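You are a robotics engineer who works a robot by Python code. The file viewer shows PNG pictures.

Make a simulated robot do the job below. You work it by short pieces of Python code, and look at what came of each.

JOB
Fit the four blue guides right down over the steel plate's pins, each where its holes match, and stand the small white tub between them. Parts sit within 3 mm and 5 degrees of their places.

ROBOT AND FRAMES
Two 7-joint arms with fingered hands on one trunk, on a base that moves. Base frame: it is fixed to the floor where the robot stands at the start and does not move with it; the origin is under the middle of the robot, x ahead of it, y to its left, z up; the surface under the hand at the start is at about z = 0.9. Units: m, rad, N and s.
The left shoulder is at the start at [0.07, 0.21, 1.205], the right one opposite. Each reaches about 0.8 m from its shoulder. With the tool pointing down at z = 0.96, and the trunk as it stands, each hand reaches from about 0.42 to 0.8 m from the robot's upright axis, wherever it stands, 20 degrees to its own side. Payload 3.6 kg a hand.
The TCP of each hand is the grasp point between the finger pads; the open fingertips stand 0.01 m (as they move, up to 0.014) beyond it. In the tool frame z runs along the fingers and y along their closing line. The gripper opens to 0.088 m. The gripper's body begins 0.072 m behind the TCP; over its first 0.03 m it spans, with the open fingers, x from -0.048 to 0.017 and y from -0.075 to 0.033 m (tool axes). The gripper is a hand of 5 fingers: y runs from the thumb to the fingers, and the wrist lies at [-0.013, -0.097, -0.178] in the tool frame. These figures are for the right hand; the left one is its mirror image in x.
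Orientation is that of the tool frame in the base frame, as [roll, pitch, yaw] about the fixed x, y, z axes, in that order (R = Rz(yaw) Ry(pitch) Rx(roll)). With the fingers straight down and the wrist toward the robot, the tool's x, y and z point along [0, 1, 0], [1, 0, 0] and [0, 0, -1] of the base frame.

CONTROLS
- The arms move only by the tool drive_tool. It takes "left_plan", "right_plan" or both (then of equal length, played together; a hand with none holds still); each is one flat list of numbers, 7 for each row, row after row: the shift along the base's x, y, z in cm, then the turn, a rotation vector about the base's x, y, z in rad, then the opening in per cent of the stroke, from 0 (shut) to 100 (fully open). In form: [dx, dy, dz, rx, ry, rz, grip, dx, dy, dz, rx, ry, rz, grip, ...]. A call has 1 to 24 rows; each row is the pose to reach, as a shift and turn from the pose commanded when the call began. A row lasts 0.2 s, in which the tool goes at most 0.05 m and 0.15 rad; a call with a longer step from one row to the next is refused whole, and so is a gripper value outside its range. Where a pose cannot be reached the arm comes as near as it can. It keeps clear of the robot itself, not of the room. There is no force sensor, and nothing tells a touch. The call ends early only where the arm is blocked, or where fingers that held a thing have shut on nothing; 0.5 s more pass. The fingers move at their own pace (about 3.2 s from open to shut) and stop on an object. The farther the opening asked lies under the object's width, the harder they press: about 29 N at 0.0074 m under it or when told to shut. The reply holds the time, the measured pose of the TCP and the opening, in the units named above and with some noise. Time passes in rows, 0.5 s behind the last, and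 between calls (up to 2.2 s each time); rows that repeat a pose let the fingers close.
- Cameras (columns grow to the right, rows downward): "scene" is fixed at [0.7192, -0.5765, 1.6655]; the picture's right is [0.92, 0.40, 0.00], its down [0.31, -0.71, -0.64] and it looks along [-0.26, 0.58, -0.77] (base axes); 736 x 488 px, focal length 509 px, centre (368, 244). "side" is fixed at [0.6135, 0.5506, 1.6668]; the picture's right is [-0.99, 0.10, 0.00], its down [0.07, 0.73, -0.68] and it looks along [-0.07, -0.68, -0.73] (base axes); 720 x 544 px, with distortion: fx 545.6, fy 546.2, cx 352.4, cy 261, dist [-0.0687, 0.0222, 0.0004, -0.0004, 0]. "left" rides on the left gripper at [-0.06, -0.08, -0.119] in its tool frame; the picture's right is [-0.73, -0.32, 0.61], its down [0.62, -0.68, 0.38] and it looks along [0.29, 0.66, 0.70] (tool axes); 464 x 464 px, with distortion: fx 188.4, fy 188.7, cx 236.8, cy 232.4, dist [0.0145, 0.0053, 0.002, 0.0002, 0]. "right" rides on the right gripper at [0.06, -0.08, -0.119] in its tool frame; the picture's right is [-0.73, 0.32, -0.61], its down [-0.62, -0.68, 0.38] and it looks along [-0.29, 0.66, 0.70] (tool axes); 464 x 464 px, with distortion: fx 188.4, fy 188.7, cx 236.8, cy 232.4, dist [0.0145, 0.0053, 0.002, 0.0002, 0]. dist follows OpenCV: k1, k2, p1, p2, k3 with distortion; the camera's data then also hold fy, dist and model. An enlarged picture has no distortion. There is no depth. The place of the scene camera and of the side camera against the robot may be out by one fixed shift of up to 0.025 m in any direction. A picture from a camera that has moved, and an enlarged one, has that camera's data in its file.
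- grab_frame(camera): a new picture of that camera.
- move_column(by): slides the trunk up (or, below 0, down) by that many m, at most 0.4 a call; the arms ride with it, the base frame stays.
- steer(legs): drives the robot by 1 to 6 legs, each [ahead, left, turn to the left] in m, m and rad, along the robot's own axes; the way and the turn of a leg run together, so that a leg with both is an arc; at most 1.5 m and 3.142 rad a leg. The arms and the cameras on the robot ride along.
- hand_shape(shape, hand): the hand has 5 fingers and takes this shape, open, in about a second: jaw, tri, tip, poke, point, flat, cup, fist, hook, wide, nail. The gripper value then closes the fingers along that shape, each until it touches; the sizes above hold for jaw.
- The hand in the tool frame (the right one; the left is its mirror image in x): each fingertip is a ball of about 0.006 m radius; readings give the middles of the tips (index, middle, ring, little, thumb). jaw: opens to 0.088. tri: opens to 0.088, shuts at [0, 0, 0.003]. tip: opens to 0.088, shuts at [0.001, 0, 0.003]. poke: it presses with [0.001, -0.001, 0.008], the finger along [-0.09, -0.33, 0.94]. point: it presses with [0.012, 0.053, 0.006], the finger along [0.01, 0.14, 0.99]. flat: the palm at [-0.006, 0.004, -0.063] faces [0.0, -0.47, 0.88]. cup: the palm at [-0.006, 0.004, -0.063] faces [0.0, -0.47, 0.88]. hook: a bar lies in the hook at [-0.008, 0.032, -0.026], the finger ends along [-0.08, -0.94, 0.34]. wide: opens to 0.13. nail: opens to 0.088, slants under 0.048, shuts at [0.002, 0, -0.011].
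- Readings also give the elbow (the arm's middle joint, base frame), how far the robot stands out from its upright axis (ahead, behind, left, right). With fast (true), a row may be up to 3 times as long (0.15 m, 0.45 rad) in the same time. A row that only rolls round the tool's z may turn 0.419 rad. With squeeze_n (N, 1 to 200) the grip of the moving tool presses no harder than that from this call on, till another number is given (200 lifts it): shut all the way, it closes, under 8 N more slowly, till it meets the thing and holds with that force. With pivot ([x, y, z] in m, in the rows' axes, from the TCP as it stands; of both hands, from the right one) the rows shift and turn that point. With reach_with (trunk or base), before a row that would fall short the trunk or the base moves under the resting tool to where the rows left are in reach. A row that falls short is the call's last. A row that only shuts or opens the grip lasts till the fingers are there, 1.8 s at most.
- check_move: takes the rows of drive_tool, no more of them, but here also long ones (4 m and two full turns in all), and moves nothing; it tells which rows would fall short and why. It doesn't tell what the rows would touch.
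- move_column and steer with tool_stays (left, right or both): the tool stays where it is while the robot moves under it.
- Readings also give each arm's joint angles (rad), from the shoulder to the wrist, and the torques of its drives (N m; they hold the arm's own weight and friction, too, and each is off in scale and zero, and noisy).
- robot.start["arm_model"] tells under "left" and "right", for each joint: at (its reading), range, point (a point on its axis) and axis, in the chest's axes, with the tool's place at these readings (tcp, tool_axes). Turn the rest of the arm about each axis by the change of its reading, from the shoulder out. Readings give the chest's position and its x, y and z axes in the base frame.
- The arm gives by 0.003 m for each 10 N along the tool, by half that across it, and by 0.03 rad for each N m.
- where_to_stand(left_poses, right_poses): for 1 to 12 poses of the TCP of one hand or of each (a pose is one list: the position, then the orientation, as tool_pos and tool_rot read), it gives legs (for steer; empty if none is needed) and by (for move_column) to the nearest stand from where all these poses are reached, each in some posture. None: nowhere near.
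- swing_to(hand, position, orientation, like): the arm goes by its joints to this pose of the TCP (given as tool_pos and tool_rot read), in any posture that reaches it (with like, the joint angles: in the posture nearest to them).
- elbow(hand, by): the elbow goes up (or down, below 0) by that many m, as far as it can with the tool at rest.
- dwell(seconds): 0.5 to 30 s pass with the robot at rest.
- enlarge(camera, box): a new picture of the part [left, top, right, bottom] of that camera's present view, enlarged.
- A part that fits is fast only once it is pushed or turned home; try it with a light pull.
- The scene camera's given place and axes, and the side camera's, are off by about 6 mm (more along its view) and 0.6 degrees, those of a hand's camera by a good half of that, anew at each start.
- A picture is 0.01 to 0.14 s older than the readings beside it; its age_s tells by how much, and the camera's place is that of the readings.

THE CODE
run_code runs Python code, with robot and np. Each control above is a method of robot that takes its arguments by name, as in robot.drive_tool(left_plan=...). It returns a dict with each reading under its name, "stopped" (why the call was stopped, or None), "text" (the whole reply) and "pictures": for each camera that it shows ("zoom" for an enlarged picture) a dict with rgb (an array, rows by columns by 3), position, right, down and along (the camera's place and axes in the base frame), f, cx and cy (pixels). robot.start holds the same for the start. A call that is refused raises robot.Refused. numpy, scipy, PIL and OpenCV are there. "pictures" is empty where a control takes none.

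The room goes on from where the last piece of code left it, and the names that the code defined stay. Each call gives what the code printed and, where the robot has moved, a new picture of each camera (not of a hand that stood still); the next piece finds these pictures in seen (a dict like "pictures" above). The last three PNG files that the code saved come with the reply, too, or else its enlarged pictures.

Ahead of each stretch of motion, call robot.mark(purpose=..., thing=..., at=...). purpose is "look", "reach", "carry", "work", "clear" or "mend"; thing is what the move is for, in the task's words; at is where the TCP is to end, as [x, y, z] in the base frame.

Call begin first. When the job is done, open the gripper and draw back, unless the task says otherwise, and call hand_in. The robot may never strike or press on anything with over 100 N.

Request:
begin()

```text
The code runs in /workdir/runs/start0.
time: 0.0
left_tool_pos: [0.4425, 0.1876, 1.1983]
left_tool_rot: [-3.141, -0.001, 1.57]
left_gripper_width: 0.0878
left_shape: jaw
left_fingertips: [[-0.0046, 0.0501, 0.0023], [0.0095, 0.0501, 0.0031], [0.023, 0.0502, 0.0003], [0.0362, 0.0475, -0.0163], [0.0009, -0.0491, 0.0008]]
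left_joint angles: [-0.251, 2.353, 0.665, 2.203, 1.751, -1.005, 1.148]
left_joint torques: [7.19, 3.57, 4.4, -3.85, -0.32, 0.26, -0.01]
left_elbow: [0.1492, 0.4165, 1.4206]
right_tool_pos: [0.4606, -0.2034, 1.2393]
right_tool_rot: [3.141, -0.002, 1.57]
right_gripper_width: 0.0878
right_shape: jaw
right_fingertips: [[0.005, 0.0486, 0.0017], [-0.0092, 0.0496, 0.0025], [-0.0239, 0.0498, -0.0004], [-0.0356, 0.0478, -0.0161], [0.0001, -0.0503, 0.0017]]
right_joint angles: [-0.25, 2.346, 0.709, 2.047, 1.855, -1.082, 0.979]
right_joint torques: [7.22, 5.84, 4.02, -4.05, -0.37, 0.27, -0.04]
right_elbow: [0.1499, -0.4174, 1.4198]
trunk travel left (down, up): [-0.74, 0.2]
robot x, y, heading: [-0.002, -0.0027, 0.0]
stands out: [0.524, 0.267, 0.491, 0.493]
chest position: [0.0022, -0.0009, 1.2027]
chest axes: [[1.0, 0.0, -0.0019], [0.0, 1.0, 0.0], [0.0019, 0.0, 1.0]]
at 0 s; pictures: scene, right, left, side
```

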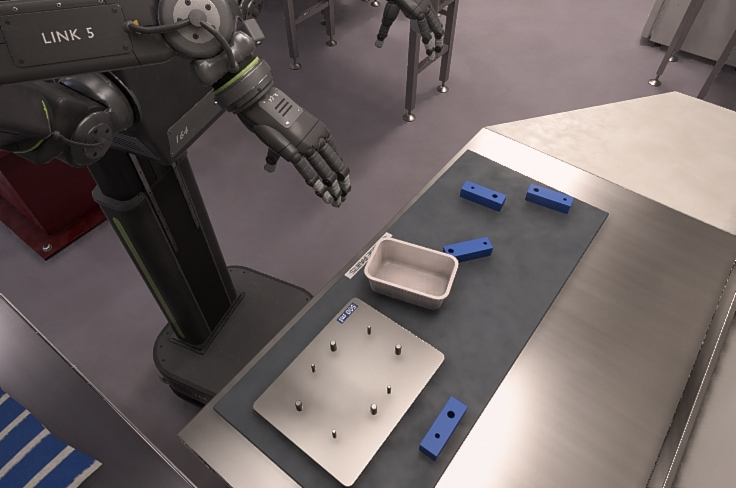

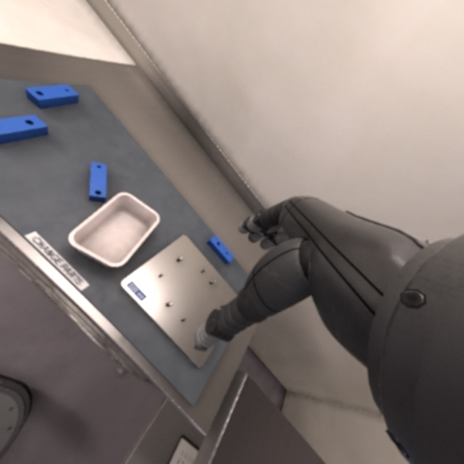

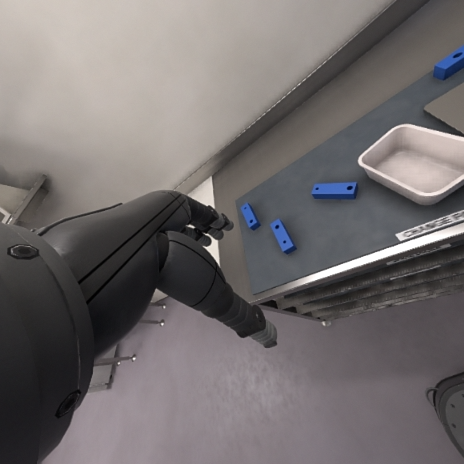

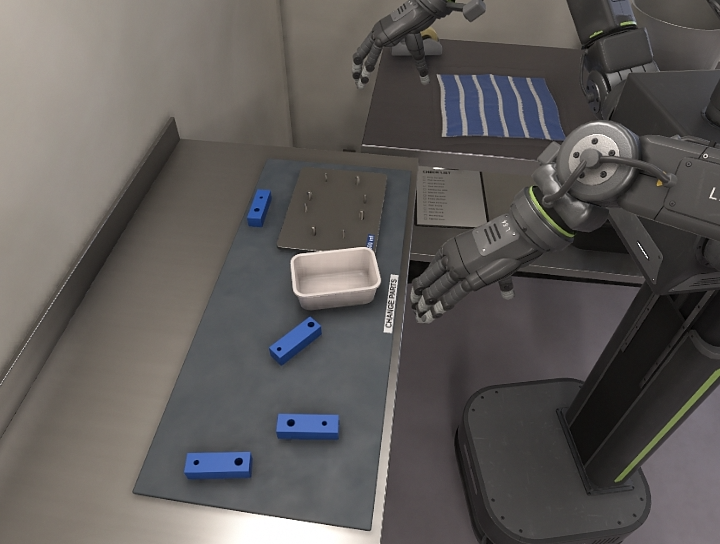

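```python
import os, cv2, pickle
from PIL import Image
print(robot.start.keys())
for k,v in robot.start['pictures'].items():
    print(k,{a:b for a,b in v.items() if a!='rgb'})
print(robot.start['arm_model'])
z1=robot.enlarge(camera='scene',box=[240,280,480,488])['pictures']
print(z1.keys()); print({a:(b if a!='rgb' else b.shape) for a,b in z1['zoom'].items()})
z2=robot.enlarge(camera='side',box=[230,150,410,290])['pictures']
```

```text
dict_keys(['stopped', 'text', 'time', 'left_tool_pos', 'left_tool_rot', 'left_gripper_width', 'left_shape', 'left_fingertips', 'left_joint angles', 'left_joint torques', 'left_elbow', 'right_tool_pos', 'right_tool_rot', 'right_gripper_width', 'right_shape', 'right_fingertips', 'right_joint angles', 'right_joint torques', 'right_elbow', 'trunk travel left (down, up)', 'robot x, y, heading', 'stands out', 'chest position', 'chest axes', 'pictures', 'arm_model'])
scene {'position': array([ 0.7192, -0.5765,  1.6655]), 'right': array([0.9151, 0.4032, 0.    ]), 'down': array([ 0.3113, -0.7065, -0.6356]), 'along': array([-0.2563,  0.5816, -0.772 ]), 'f': 508.9, 'cx': 368.0, 'cy': 244.0, 'age_s': 0.057}
right {'position': array([ 0.3811, -0.1428,  1.3591]), 'right': array([ 0.3228, -0.7255,  0.6078]), 'down': array([-0.6816, -0.6237, -0.3825]), 'along': array([ 0.6566, -0.2908, -0.6959]), 'f': 188.4, 'cx': 236.8, 'cy': 232.4, 'fy': 188.7, 'dist': array([0.0145, 0.0053, 0.002 , 0.0002, 0.    ]), 'model': 'radial', 'age_s': 0.033}
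left {'position': array([0.3627, 0.1281, 1.318 ]), 'right': array([-0.3228, -0.7254, -0.608 ]), 'down': array([-0.6814,  0.624 , -0.3828]), 'along': array([ 0.657 ,  0.2908, -0.6955]), 'f': 188.4, 'cx': 236.8, 'cy': 232.4, 'fy': 188.7, 'dist': array([0.0145, 0.0053, 0.002 , 0.0002, 0.    ]), 'model': 'radial', 'age_s': 0.044}
side {'position': array([0.6135, 0.5506, 1.6668]), 'right': array([-0.9949,  0.1013,  0.    ]), 'down': array([ 0.074 ,  0.7262, -0.6835]), 'along': array([-0.0693, -0.68  , -0.73  ]), 'f': 545.6, 'cx': 352.4, 'cy': 261.0, 'fy': 546.2, 'dist': array([-0.0687,  0.0222,  0.0004, -0.0004,  0.    ]), 'model': 'radial', 'age_s': 0.074}
{'left': {'at': [-0.25203, 2.35305, 0.66532, 2.20191, 1.75126, -1.00514, 1.14825], 'range': [[-1.15192, 2.96706], [-0.40143, 2.56563], [-2.56563, 2.56563], [0.03491, 2.51327], [-2.86234, 2.86234], [-1.41372, 1.41372], [-3.00197, 3.00197]], 'point': [[0.0677, 0.1424, 0.0003], [0.0677, 0.2103, 0.0003], [0.0838, 0.2756, 0.0631], [0.1466, 0.4153, 0.2164], [0.2215, 0.3527, 0.2162], [0.3404, 0.2003, 0.1731], [0.3736, 0.2003, 0.1292]], 'axis': [[0.0, -1.0, 0.0], [0.9689, 0.0, -0.2475], [-0.1745, -0.7093, -0.6829], [0.46, 0.5545, -0.6935], [-0.5999, 0.7699, 0.2177], [-0.7265, -0.4104, -0.5512], [-0.6044, -0.0001, 0.7967]], 'slides': [False, False, False, False, False, False, False], 'tcp': [0.4378, 0.1877, -0.0045], 'tool_axes': [[-0.0002, 1.0, -0.0001], [1.0, 0.0002, 0.0032], [0.0032, -0.0001, -1.0]]}, 'right': {'at': [-0.25045, 2.3459, 0.70773, 2.04692, 1.85528, -1.08123, 0.97983], 'range': [[-1.15192, 2.96706], [-0.40143, 2.56563], [-2.56563, 2.56563], [0.03491, 2.51327], [-2.86234, 2.86234], [-1.41372, 1.41372], [-3.00197, 3.00197]], 'point': [[0.0677, -0.1423, 0.0003], [0.0677, -0.2102, 0.0003], [0.0836, -0.276, 0.0627], [0.1453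, -0.4161, 0.216], [0.2242, -0.3603, 0.2299], [0.3583, -0.2154, 0.2147], [0.3915, -0.2155, 0.1709]], 'axis': [[0.0, -1.0, 0.0], [-0.9693, 0.0, 0.2459], [0.1721, -0.7143, 0.6783], [-0.4967, 0.5318, 0.686], [0.6772, 0.7318, -0.077], [0.6605, -0.5584, 0.502], [0.6047, -0.0008, -0.7965]], 'slides': [False, False, False, False, False, False, False], 'tcp': [0.4558, -0.2029, 0.0372], 'tool_axes': [[0.0016, 1.0, 0.0002], [1.0, -0.0016, 0.0036], [0.0036, 0.0002, -1.0]]}}
dict_keys(['zoom'])
{'position': array([ 0.7192, -0.5765,  1.6655]), 'right': array([0.9151, 0.4032, 0.    ]), 'down': array([ 0.3113, -0.7065, -0.6356]), 'along': array([-0.2563,  0.5816, -0.772 ]), 'f': 1194.1, 'cx': 386.8, 'cy': -84.5, 'age_s': 0.057, 'rgb': (488, 736, 3)}
at 0 s; pictures: 002_zoom.png, 003_zoom.png
```

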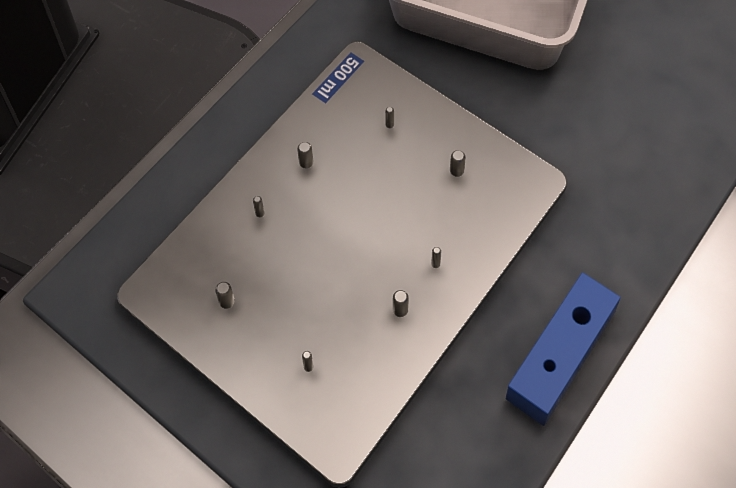

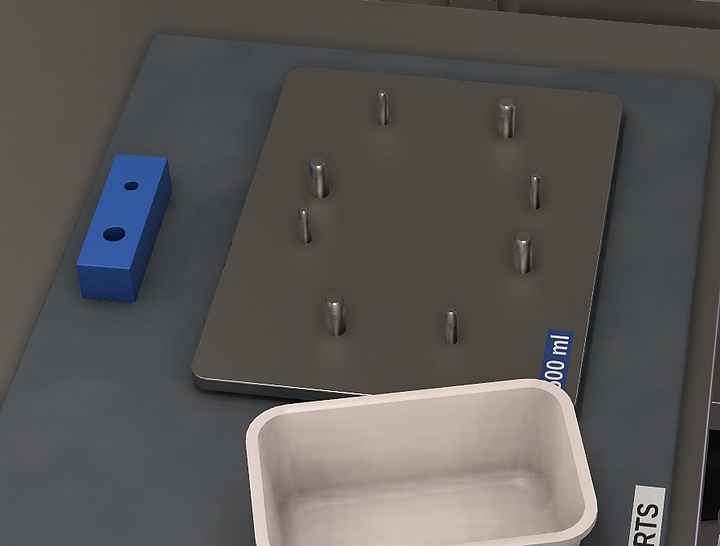

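```python
Z={}
def zoom(cam,cx,cy,mag=6,name=None):
    W,H={'scene':(736,488),'side':(720,544),'left':(464,464),'right':(464,464)}[cam]
    w,h=W/mag,H/mag
    l=min(max(cx-w/2,0),W-w); t=min(max(cy-h/2,0),H-h)
    p=robot.enlarge(camera=cam,box=[int(round(l)),int(round(t)),int(round(l+w)),int(round(t+h))])['pictures']['zoom']
    if name: Z[name]=p
    return p
def save(p,fn):
    Image.fromarray(np.asarray(p['rgb'] if isinstance(p,dict) else p).astype(np.uint8)).save(fn)
def ray(p,uv):
    u,v=uv
    fx=p['f']; fy=p.get('fy',fx)
    if p.get('dist') is not None:
        K=np.array([[fx,0,p['cx']],[0,fy,p['cy']],[0,0,1.]])
        x,y=cv2.undistortPoints(np.array([[[u,v]]],float),K,np.array(p['dist'],float))[0,0]
    else:
        x,y=(u-p['cx'])/fx,(v-p['cy'])/fy
    d=np.array(p['right'])*x+np.array(p['down'])*y+np.array(p['along'])
    return np.array(p['position'],float),d/np.linalg.norm(d)
def onz(p,uv,z):
    o,d=ray(p,uv); return o+d*(z-o[2])/d[2]
def proj(p,X):
    X=np.atleast_2d(X)-np.array(p['position'])
    c=np.c_[X@np.array(p['right']),X@np.array(p['down']),X@np.array(p['along'])]
    fx=p['f']; fy=p.get('fy',fx)
    K=np.array([[fx,0,p['cx']],[0,fy,p['cy']],[0,0,1.]])
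    D=np.array(p['dist'],float) if p.get('dist') is not None else np.zeros(5)
    return cv2.projectPoints(c.reshape(-1,1,3),np.zeros(3),np.zeros(3),K,D)[0].reshape(-1,2)
def tri(obs):
    A=np.zeros((3,3));b=np.zeros(3);R=[]
    for p,uv in obs:
        o,d=ray(p,uv);M=np.eye(3)-np.outer(d,d);A+=M;b+=M@o;R.append((o,M))
    X=np.linalg.solve(A,b)
    return X,[np.linalg.norm(M@(X-o)) for o,M in R]
np.set_printoptions(precision=4,suppress=True,linewidth=160)
a=zoom('scene',349,382,3.7,'sc_pins'); save(a,'a.png')
b=zoom('side',333,205,6,'si_pins'); save(b,'b.png')
c=zoom('right',187,290,4,'r_pins'); save(c,'c.png')
for p in (a,b,c): print({k:(v if k!='rgb' else v.shape) for k,v in p.items()})
```

```text
{'position': array([ 0.7192, -0.5765,  1.6655]), 'right': array([0.9151, 0.4032, 0.    ]), 'down': array([ 0.3113, -0.7065, -0.6356]), 'along': array([-0.2563,  0.5816, -0.772 ]), 'f': 1881.5, 'cx': 438.2, 'cy': -266.2, 'age_s': 0.057, 'rgb': (488, 736, 3)}
{'position': array([0.6135, 0.5506, 1.6668]), 'right': array([-0.9949,  0.1013,  0.    ]), 'down': array([ 0.074 ,  0.7262, -0.6835]), 'along': array([-0.0693, -0.68  , -0.73  ]), 'f': 3263.5, 'cx': 476.4, 'cy': 608.8, 'age_s': 0.074, 'rgb': (546, 720, 3)}
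{'position': array([ 0.3811, -0.1428,  1.3591]), 'right': array([ 0.3228, -0.7255,  0.6078]), 'down': array([-0.6816, -0.6237, -0.3825]), 'along': array([ 0.6566, -0.2908, -0.6959]), 'f': 756.8, 'cx': 430.9, 'cy': 3.3, 'age_s': 0.033, 'rgb': (464, 464, 3)}
at 0 s; pictures: a.png, b.png, c.png
```

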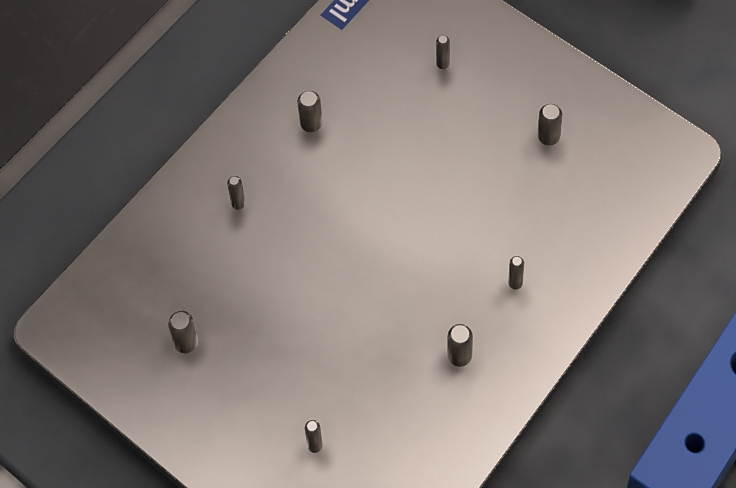

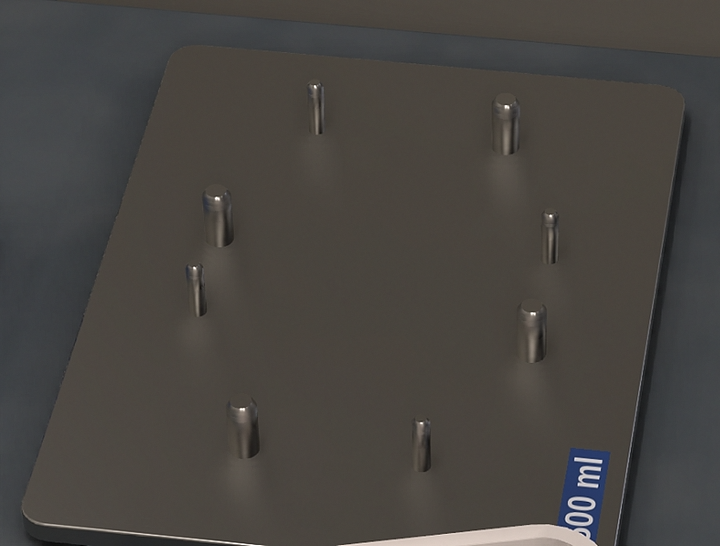

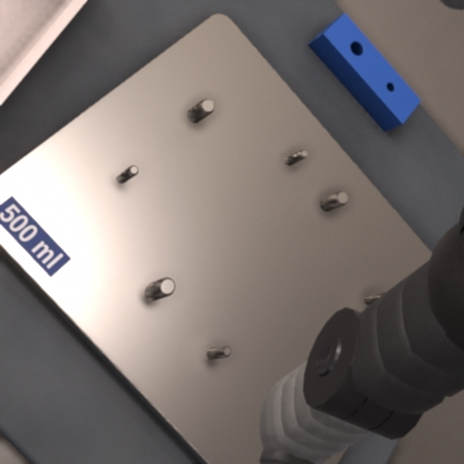

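```python
def mont(ps,fn,cols=2):
    ims=[np.asarray(p['rgb'] if isinstance(p,dict) else p).astype(np.uint8) for p in ps]
    H=max(i.shape[0] for i in ims);W=max(i.shape[1] for i in ims)
    rows=(len(ims)+cols-1)//cols
    M=np.zeros((rows*H,cols*W,3),np.uint8)
    for k,i in enumerate(ims):
        r,c=divmod(k,cols);M[r*H:r*H+i.shape[0],c*W:c*W+i.shape[1]]=i
    save(M,fn)
zoom('scene',443,428,6,'sc_A');zoom('scene',468,250,6,'sc_B');zoom('scene',482,195,6,'sc_C');zoom('scene',550,198,6,'sc_D')
zoom('side',259,207,6,'si_A');zoom('side',296,340,6,'si_B');zoom('side',308,426,6,'si_C');zoom('side',218,465,6,'si_D')
mont([Z['sc_'+k] for k in 'ABCD'],'a.png');mont([Z['si_'+k] for k in 'ABCD'],'b.png')
zoom('scene',411,272,5,'sc_T');zoom('side',336,279,5,'si_T');zoom('right',115,230,4,'r_T');zoom('left',405,165,4,'l_T')
mont([Z[k] for k in ['sc_T','si_T','r_T','l_T']],'c.png')
```

```text
at 0 s; pictures: a.png, b.png, c.png
```

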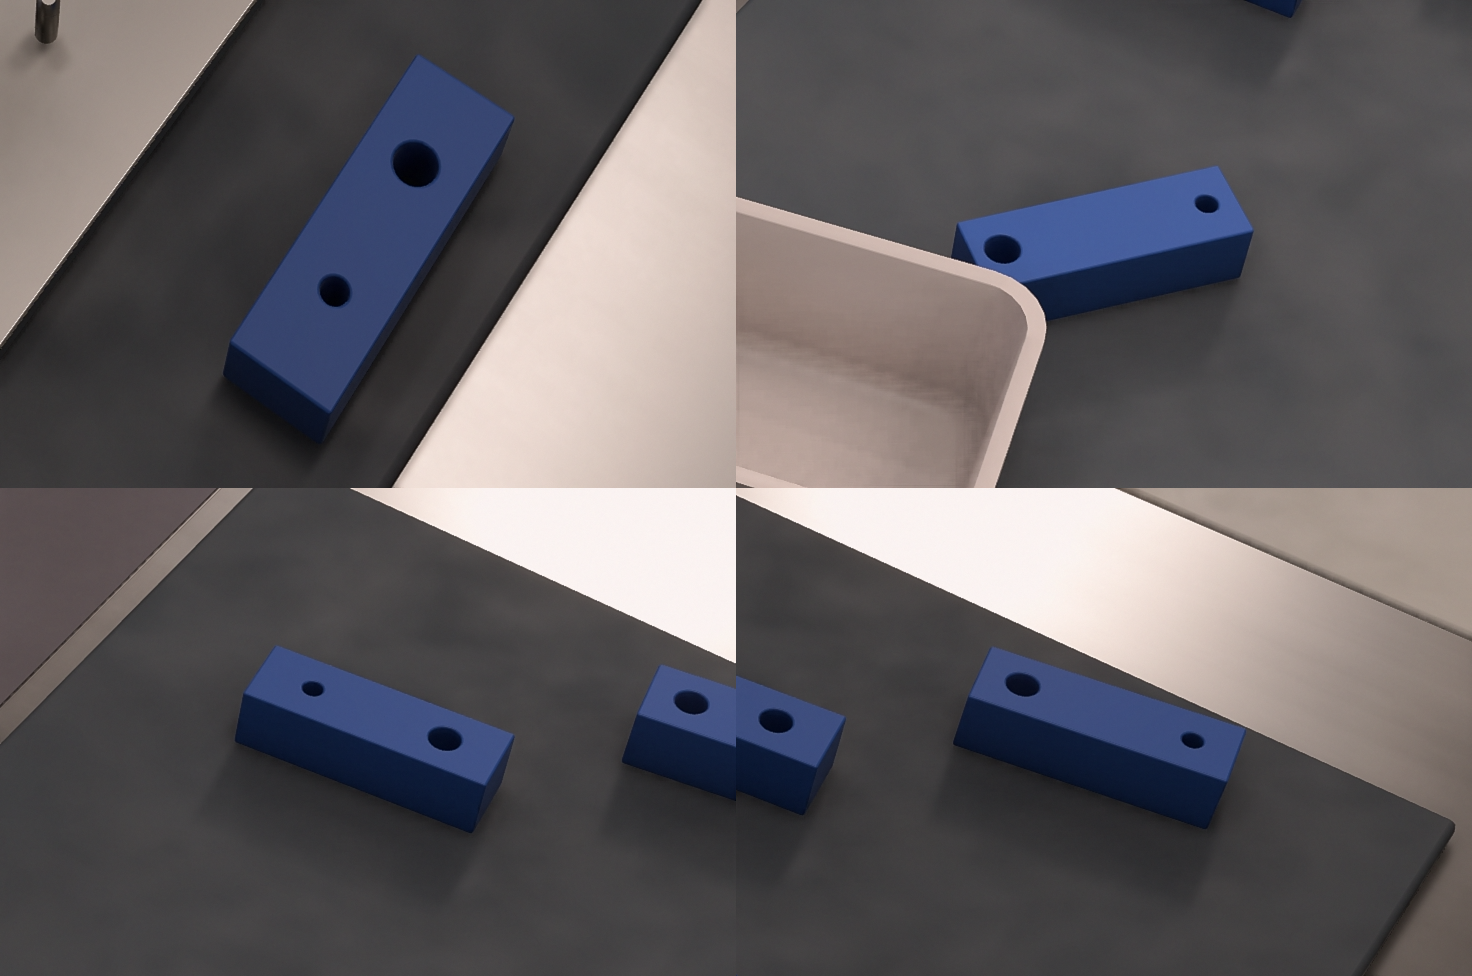

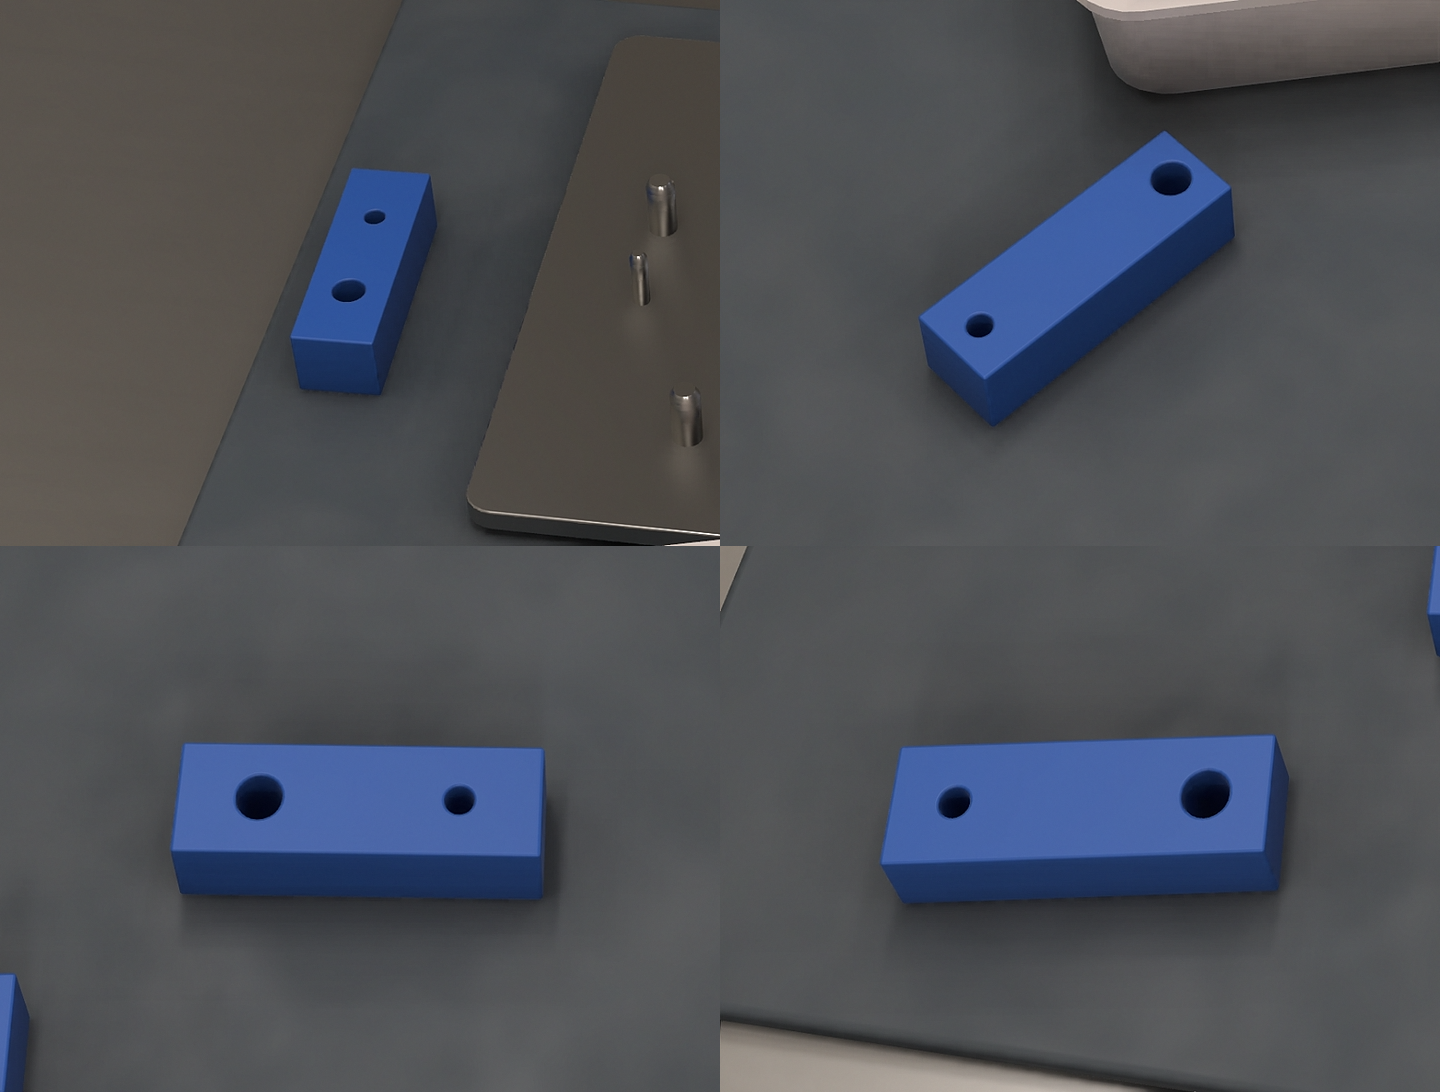

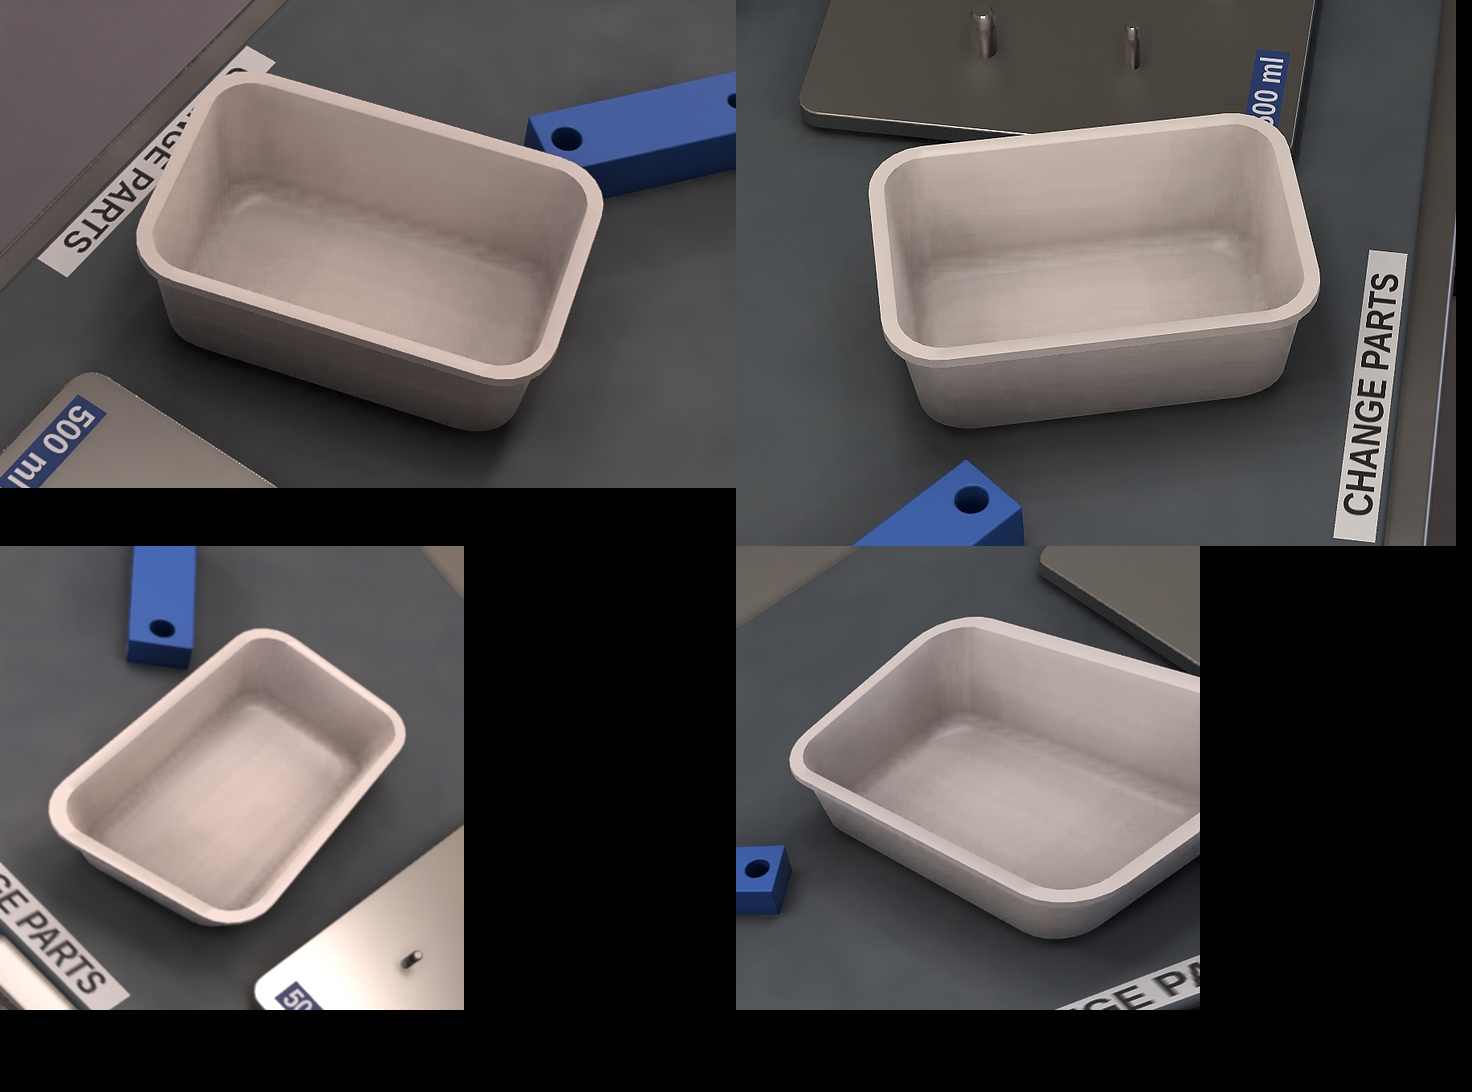

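```python
zoom('right',221,249,6,'r_A');zoom('right',98,181,6,'r_B');zoom('right',30,128,6,'r_C');zoom('right',53,96,6,'r_D')
zoom('left',445,65,6,'l_A');zoom('left',334,190,6,'l_B');zoom('left',283,237,6,'l_C');zoom('left',250,216,6,'l_D')
mont([Z['r_'+k] for k in 'ABCD'],'a.png');mont([Z['l_'+k] for k in 'ABCD'],'b.png')
zoom('scene',310,170,5,'sc_rh');zoom('scene',410,35,5,'sc_lh');zoom('side',392,62,5,'si_rh');zoom('side',462,290,5,'si_lh')
mont([Z[k] for k in ['sc_rh','sc_lh','si_rh','si_lh']],'c.png')
```

```text
at 0 s; pictures: a.png, b.png, c.png
```

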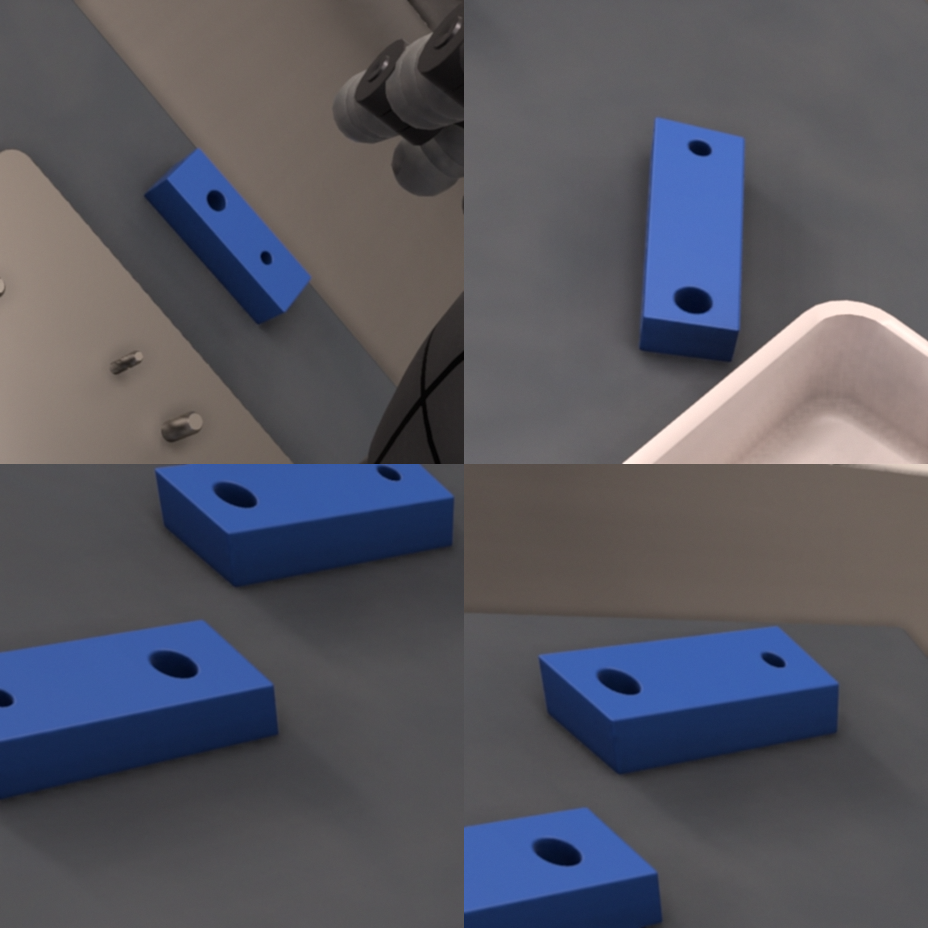

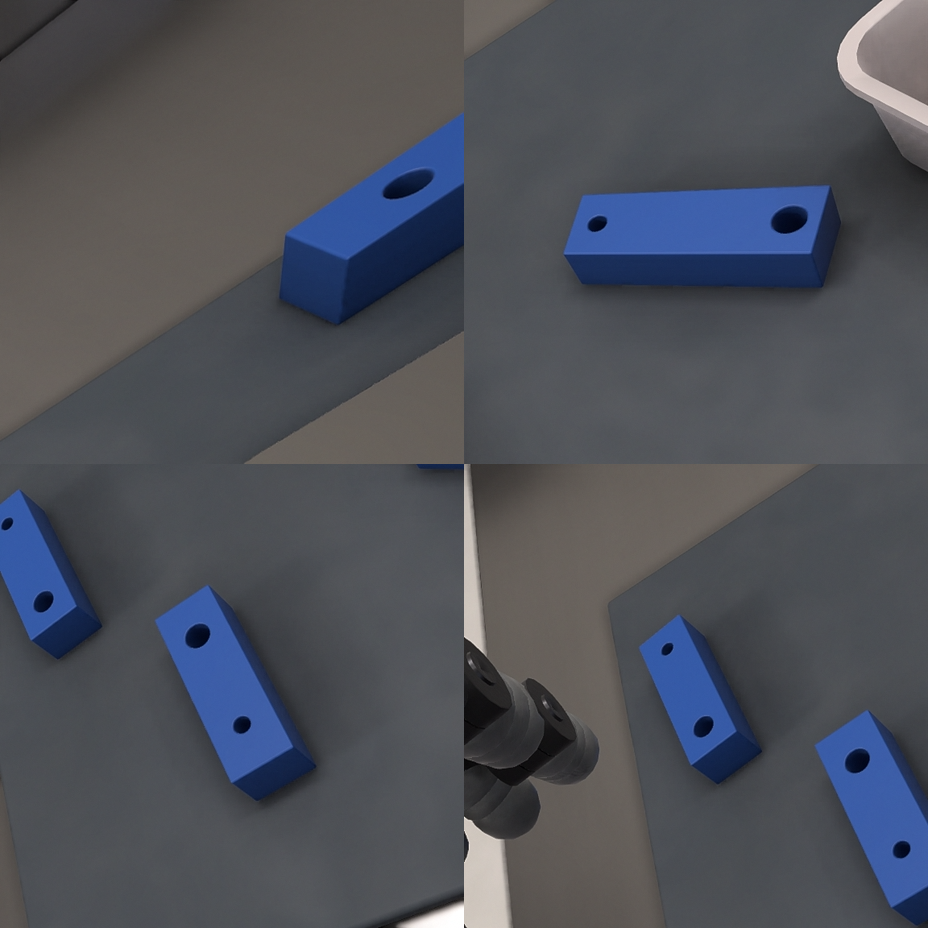

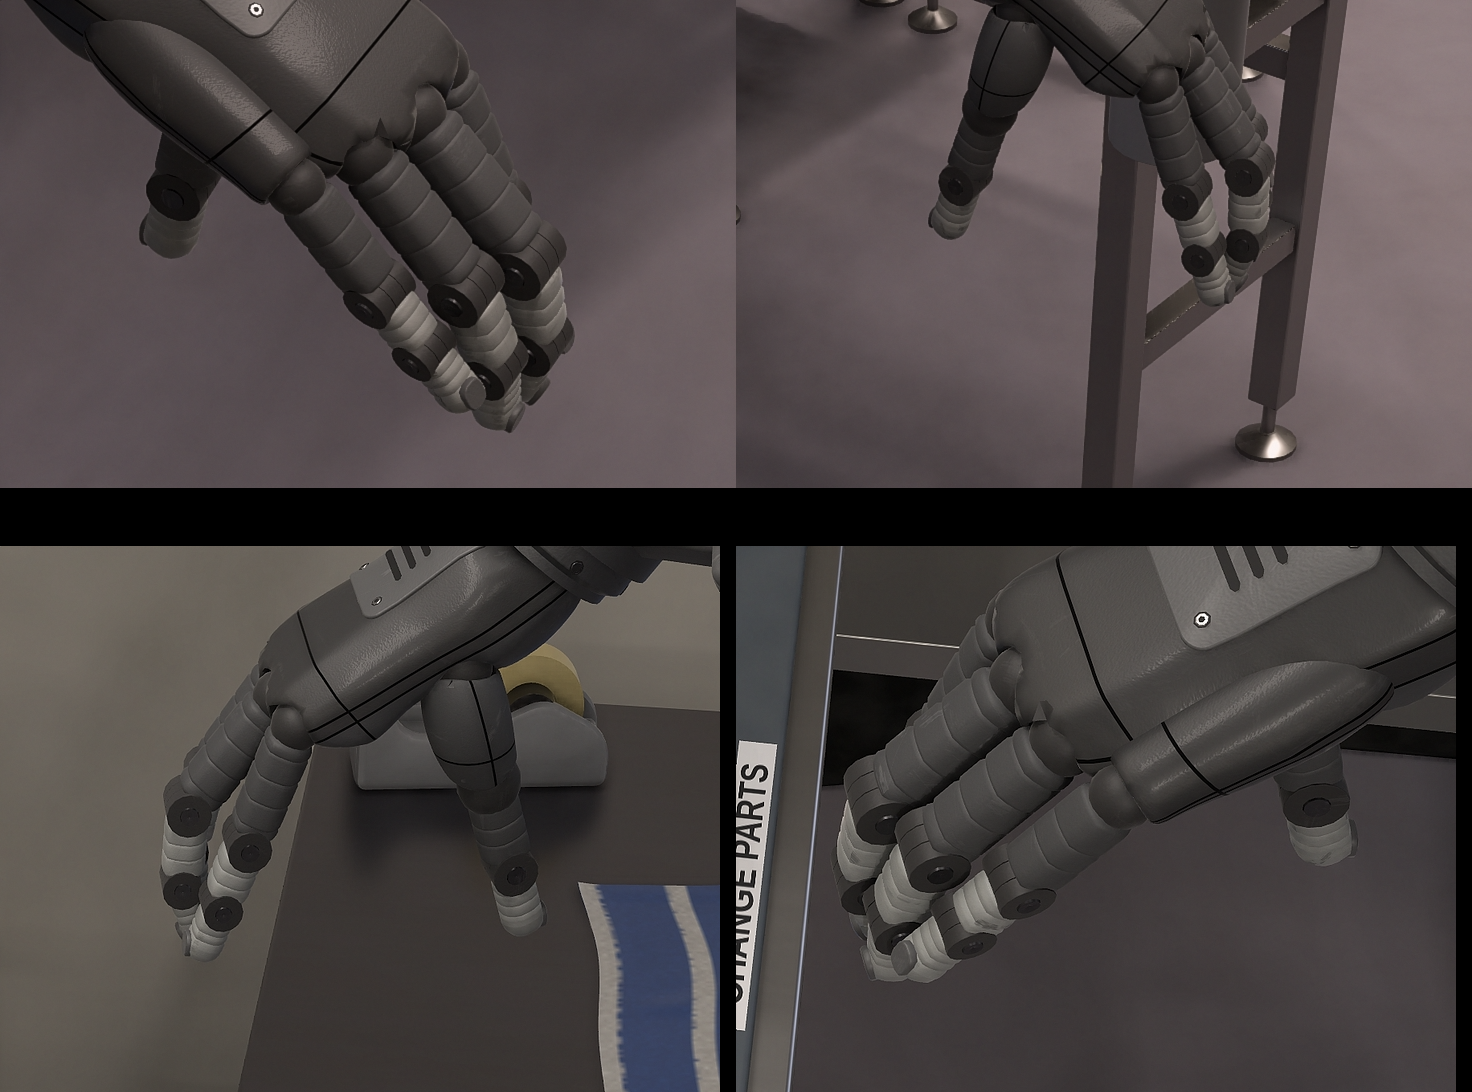

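```python
from scipy import ndimage as ndi
from scipy.optimize import least_squares
from scipy.spatial.transform import Rotation as Rot
def samp(im,x,y): return ndi.map_coordinates(im,[y,x],order=1,mode='nearest')
def hole(p,c,dbg=None):
    im=np.asarray(p['rgb']).astype(float)[...,2]
    im=ndi.gaussian_filter(im,0.7)
    c=np.array(c,float)
    R=45
    x0,y0=int(max(c[0]-R,0)),int(max(c[1]-R,0))
    sub=im[y0:int(c[1]+R),x0:int(c[0]+R)]
    rgb=np.asarray(p['rgb']).astype(float)[y0:int(c[1]+R),x0:int(c[0]+R)]
    blue=(rgb[...,2]-rgb[...,0])>35
    top=np.percentile(sub[blue],70)
    m=sub<0.78*top
    lab,n=ndi.label(m); l=lab[int(c[1])-y0,int(c[0])-x0]
    mm=ndi.binary_fill_holes(lab==l)
    cs,_=cv2.findContours(mm.astype(np.uint8),cv2.RETR_EXTERNAL,cv2.CHAIN_APPROX_NONE)
    e=cv2.fitEllipse(cs[0])
    yy,xx=np.nonzero(mm)
    return np.array([xx.mean()+x0+.5,yy.mean()+y0+.5]),e[1]
clicks={'sc_A':[(416,163),(335,290)],'sc_B':[(266,249),(470,203)],'sc_C':[(445,250),(313,200)],'sc_D':[(286,196),(456,252)],
'si_A':[(348,290),(374,216)],'si_B':[(450,178),(260,325)],'si_C':[(259,251),(459,254)],'si_D':[(485,247),(234,256)],
'r_A':[(216,200),(266,258)],'r_B':[(228,300),(235,148)],'r_C':[(174,200),None],'r_D':[(155,217),(309,195)],
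'l_A':[(408,183),None],'l_B':[(325,219),(133,223)],'l_C':[(197,171),(241,260)],'l_D':[(239,262),(203,185)]}
OBS=[] # (pointname, picname, uv)
for k,cl in clicks.items():
    for nm,c in zip('bs',cl):
        if c is None: continue
        uv,ax=hole(Z[k],c)
        OBS.append((k[-1]+nm,k,uv)); print(k,nm,uv.round(1),np.round(ax,1))
pins={'sc_pins':{'Lb':(551,111.5),'Ls':(443,39),'Nb':(309,98),'Ns':(234.5,180.5),'Rb':(180,319.5),'Rs':(312,426),'Fb':(460,333),'Fs':(517,261)},
'si_pins':{'Lb':(242,401.5),'Ls':(421.5,420),'Nb':(532,304.5),'Ns':(550.5,212),'Rb':(506,99),'Rs':(315.5,83),'Fb':(216,190.5),'Fs':(194,266)},
'r_pins':{'Lb':(208,106),'Ls':(133,170),'Nb':(167,286),'Ns':(226,351),'Fb':(341,198),'Fs':(304,154)}}
def crops(p,pts,r=20,s=6):
    out=[]
    im=np.pad(np.asarray(p['rgb']).astype(np.uint8),((r,r),(r,r),(0,0)))
    for nm,(u,v) in pts.items():
        x,y=int(u),int(v)
        c=cv2.resize(im[y:y+2*r,x:x+2*r],None,fx=s,fy=s,interpolation=cv2.INTER_CUBIC)
        cv2.drawMarker(c,(int((u-x+r)*s),int((v-y+r)*s)),(255,0,0),cv2.MARKER_CROSS,12,1)
        cv2.putText(c,nm,(3,15),0,0.5,(255,255,0),1)
        out.append(c)
    return out
cc=[]
for k in pins:
    pins[k]={n:(u+.5,v+.5) for n,(u,v) in pins[k].items()}
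    cc+=crops(Z[k],pins[k],r=16,s=6)
mont(cc,'a.png',8)
```

```text
sc_A b [415.7 163.9] [44.7 49.8]
sc_A s [334.7 290.7] [30.8 33.9]
sc_B b [266.7 249.3] [28.4 37.8]
sc_B s [470.8 204. ] [17.3 24.7]
sc_C b [444.9 250.8] [23.1 34.9]
sc_C s [313.1 200.8] [14.8 22.1]
sc_D b [286.6 196.8] [22.5 35.3]
sc_D s [456.7 252.5] [15.  23.3]
si_A b [348.8 291.2] [21.2 34.5]
si_A s [374.7 217.5] [13.  21.5]
si_B b [451.2 179. ] [33.2 41.6]
si_B s [259.9 326. ] [23.  28.5]
si_C b [259.3 251.6] [43.6 48.9]
si_C s [459.5 254.5] [28.7 31.5]
si_D b [485.8 248.5] [45.3 52.8]
si_D s [234.6 256.8] [28.7 35.3]
r_A b [216.2 200.8] [17.5 22.8]
r_A s [266.1 258. ] [10.8 14.2]
r_B b [229.2 300.6] [26.7 39.9]
r_B s [236.  148.3] [15.2 24.4]
r_C b [173.6 200.6] [24.8 50.7]
r_D b [155.  218.1] [21.  46.6]
r_D s [309.4 196.1] [11.9 26.2]
l_A b [408.  184.7] [21.1 55.5]
l_B b [325.5 219.9] [25.8 38. ]
l_B s [133.4 224. ] [14.  20.5]
l_C b [197.7 172.2] [21.3 27.3]
l_C s [242.  261.1] [16.  18.7]
l_D b [239.5 262.8] [16.7 23.6]
l_D s [203.3 185.3] [ 9.4 14.4]
at 0 s; pictures: a.png
```

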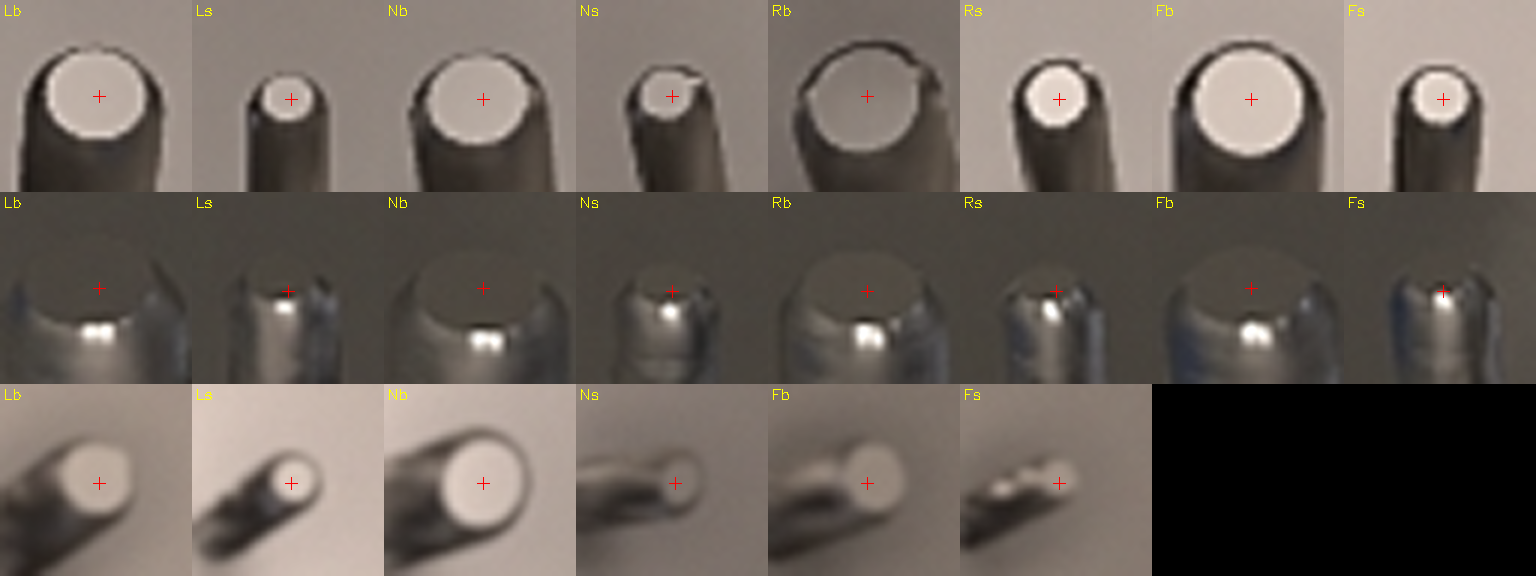

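```python
offs={'sc_pins':dict(Lb=(-3,-1),Ls=(-3,-1),Nb=(-5,0),Ns=(-6,-2),Rb=(-3,5),Rs=(-3,-3),Fb=(-2,4),Fs=(-2,-2)),
'si_pins':dict(Lb=(-9,-3),Ls=(-5,-16),Nb=(-4,3),Ns=(-2,-8),Rb=(-5,-3),Rs=(-8,-7),Fb=(-2,-3),Fs=(-4,-18)),
'r_pins':dict(Lb=(-2,-5),Ls=(3,-3),Nb=(0,0),Ns=(5,-3),Fb=(7,-5),Fs=(0,-3))}
for k in pins:
    for n,uv in pins[k].items():
        OBS.append(('p'+n,k,np.array(uv)+np.array(offs[k][n])/6))
def camof(k): return {'sc':'scene','si':'side','r':'right','l':'left'}[k.split('_')[0]]
CAMS=['scene','side','right','left']
def corr(p,x):
    # x: 3 translation + 3 rot in camera frame
    R=np.c_[p['right'],p['down'],p['along']]
    U,_,Vt=np.linalg.svd(R);R=U@Vt
    q=dict(p);q['position']=np.array(p['position'])+R@x[:3]
    R2=R@Rot.from_rotvec(x[3:6]).as_matrix()
    q['right'],q['down'],q['along']=R2.T
    return q
def pproj(q,X):
    X=np.atleast_2d(X)-q['position']
    z=X@q['along']
    return np.c_[q['f']*(X@q['right'])/z+q['cx'],q.get('fy',q['f'])*(X@q['down'])/z+q['cy']]
names=sorted({o[0] for o in OBS})
X0={n:tri([(Z[k],uv) for m,k,uv in OBS if m==n]) for n in names}
for n in names: print(n,X0[n][0],np.round(X0[n][1],4))
def res(v):
    C={c:v[6*i:6*i+6] for i,c in enumerate(CAMS)}
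    P={n:v[24+3*i:27+3*i] for i,n in enumerate(names)}
    Q={k:corr(Z[k],C[camof(k)]) for k in {o[1] for o in OBS}}
    r=[]
    for n,k,uv in OBS: r+=list((pproj(Q[k],P[n])[0]-uv)/0.6)
    for c in CAMS:
        if c in('scene','side'): r+=list(C[c][:3]/0.015)+list(C[c][3:]/0.01)
        else: r+=list(C[c][:3]/0.003)+list(C[c][3:]/0.005)
    zs=[P[n][2] for n in names if n[0]!='p']; r+=list((zs-np.mean(zs))/0.0002)
    return np.array(r)
v0=np.r_[np.zeros(24),np.concatenate([X0[n][0] for n in names])]
s=least_squares(res,v0,x_scale=0.001)
print(s.cost,len(s.fun)); print(s.x[:24].reshape(4,6))
CAL={c:s.x[6*i:6*i+6] for i,c in enumerate(CAMS)}
P={n:s.x[24+3*i:27+3*i] for i,n in enumerate(names)}
for g in ['A','B','C','D','pL','pN','pR','pF']:
    b,sm=P[g+'b'],P[g+'s'];d=b-sm
    print(g,b,sm,'len %.1f'%(1000*np.linalg.norm(d[:2])),'ang %.1f'%np.degrees(np.arctan2(d[1],d[0])),(b+sm)/2)
print(np.round(s.fun[:2*len(OBS)].reshape(-1,2)*0.6,1).tolist())
def Rm(rpy): return Rot.from_euler('xyz',rpy).as_matrix()
ims=[]
for k in ['sc_rh','sc_lh','si_rh','si_lh']:
    h='right' if k[3]=='r' else 'left'
    T=np.array(robot.start[h+'_tool_pos'])+np.array(robot.start[h+'_fingertips'])@Rm(robot.start[h+'_tool_rot']).T
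    q=corr(Z[k],CAL[camof(k)]);im=np.array(Z[k]['rgb']).astype(np.uint8).copy()
    for X in T:
        uv=pproj(q,X)[0];r=0.006*q['f']/((X-q['position'])@q['along'])
        cv2.circle(im,(int(uv[0]),int(uv[1])),int(r),(255,0,0),1)
    ims.append(im)
mont(ims,'a.png')
```

```text
Ab [ 0.7123 -0.281   0.9334] [0.0102 0.0119 0.0102 0.0076]
As [ 0.7052 -0.3174  0.938 ] [0.0078 0.009  0.0135]
Bb [0.6188 0.0113 0.9327] [0.0096 0.0101 0.0098 0.0062]
Bs [0.6722 0.0543 0.9321] [0.0095 0.0101 0.0098 0.0058]
Cb [0.6573 0.1828 0.9314] [0.0091 0.0096 0.0097 0.0051]
Cs [0.6111 0.1891 0.9363] [0.0048 0.0069 0.0091]
Db [0.7308 0.234  0.9308] [0.0089 0.0097 0.0098 0.0046]
Ds [0.7892 0.2302 0.9308] [0.009  0.0098 0.0099 0.0046]
pFb [ 0.6069 -0.3168  0.9474] [0.0075 0.0086 0.0132]
pFs [ 0.6161 -0.2803  0.947 ] [0.0077 0.0086 0.0133]
pLb [ 0.6042 -0.2128  0.9466] [0.0076 0.0081 0.0129]
pLs [ 0.5478 -0.1989  0.9477] [0.0074 0.0077 0.0127]
pNb [ 0.5068 -0.2477  0.9488] [0.0071 0.0076 0.0125]
pNs [ 0.4953 -0.2936  0.9493] [0.0069 0.0076 0.0123]
pRb [ 0.5111 -0.353   0.9563] [0. 0.]
pRs [ 0.5765 -0.3688  0.9566] [0.0004 0.0004]
4.660583029051622 136
[[-0.0118  0.0089 -0.0022  0.0024 -0.0011  0.0051]
 [ 0.013   0.0042  0.0085 -0.0036  0.0004  0.002 ]
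 [ 0.0015 -0.0017 -0.0005  0.0031 -0.0019  0.0024]
 [ 0.0007  0.0012  0.0008  0.0034  0.0033 -0.0044]]
A [ 0.7072 -0.2832  0.9294] [ 0.6989 -0.3204  0.9295] len 38.1 ang 77.4 [ 0.703  -0.3018  0.9295]
B [0.6136 0.0105 0.9295] [0.6668 0.0534 0.9295] len 68.3 ang -141.1 [0.6402 0.032  0.9295]
C [0.6517 0.1818 0.9295] [0.6039 0.1876 0.9295] len 48.2 ang -6.8 [0.6278 0.1847 0.9295]
D [0.7248 0.2324 0.9294] [0.7829 0.2284 0.9295] len 58.3 ang 176.0 [0.7538 0.2304 0.9295]
pL [ 0.5976 -0.2146  0.9377] [ 0.541  -0.2006  0.9381] len 58.3 ang -13.9 [ 0.5693 -0.2076  0.9379]
pN [ 0.4997 -0.2503  0.9379] [ 0.488  -0.2971  0.9379] len 48.3 ang 75.9 [ 0.4939 -0.2737  0.9379]
pR [ 0.4964 -0.3593  0.9379] [ 0.5627 -0.3758  0.9379] len 68.3 ang 166.1 [ 0.5296 -0.3676  0.9379]
pF [ 0.6004 -0.32    0.9378] [ 0.6096 -0.2829  0.9379] len 38.2 ang -104.0 [ 0.605  -0.3015  0.9379]
[[0.0, -0.0], [0.1, 0.0], [0.0, 0.1], [0.0, 0.1], [0.0, -0.1], [0.0, -0.0], [-0.0, -0.0], [-0.0, 0.0], [-0.0, 0.0], [0.1, 0.0], [0.2, -0.1], [-0.1, -0.1], [0.1, 0.1], [-0.1, 0.1], [0.0, -0.0], [-0.0, -0.0], [-0.0, 0.1], [-0.0, 0.0], [0.1, 0.0], [-0.2, 0.0], [0.1, -0.0], [0.1, -0.1], [-0.1, 0.0], [0.0, -0.1], [-0.2, 0.1], [0.0, 0.0], [0.1, 0.0], [0.2, 0.1], [0.0, 0.0], [-0.0, -0.2], [-0.0, 0.0], [-0.3, -0.2], [0.0, 0.0], [0.0, -0.1], [0.2, 0.1], [0.1, 0.0], [-0.1, -0.0], [-0.2, 0.1], [-0.1, -0.1], [-0.2, 0.1], [0.1, -0.0], [-0.2, 0.1], [0.2, -0.1], [0.1, -0.0], [-0.1, 0.0], [0.0, -0.0], [-0.2, 0.1], [0.2, 0.0], [0.0, -0.1], [0.1, 0.3], [0.0, -0.0], [-0.1, -0.4]]
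at 0 s; pictures: a.png
```

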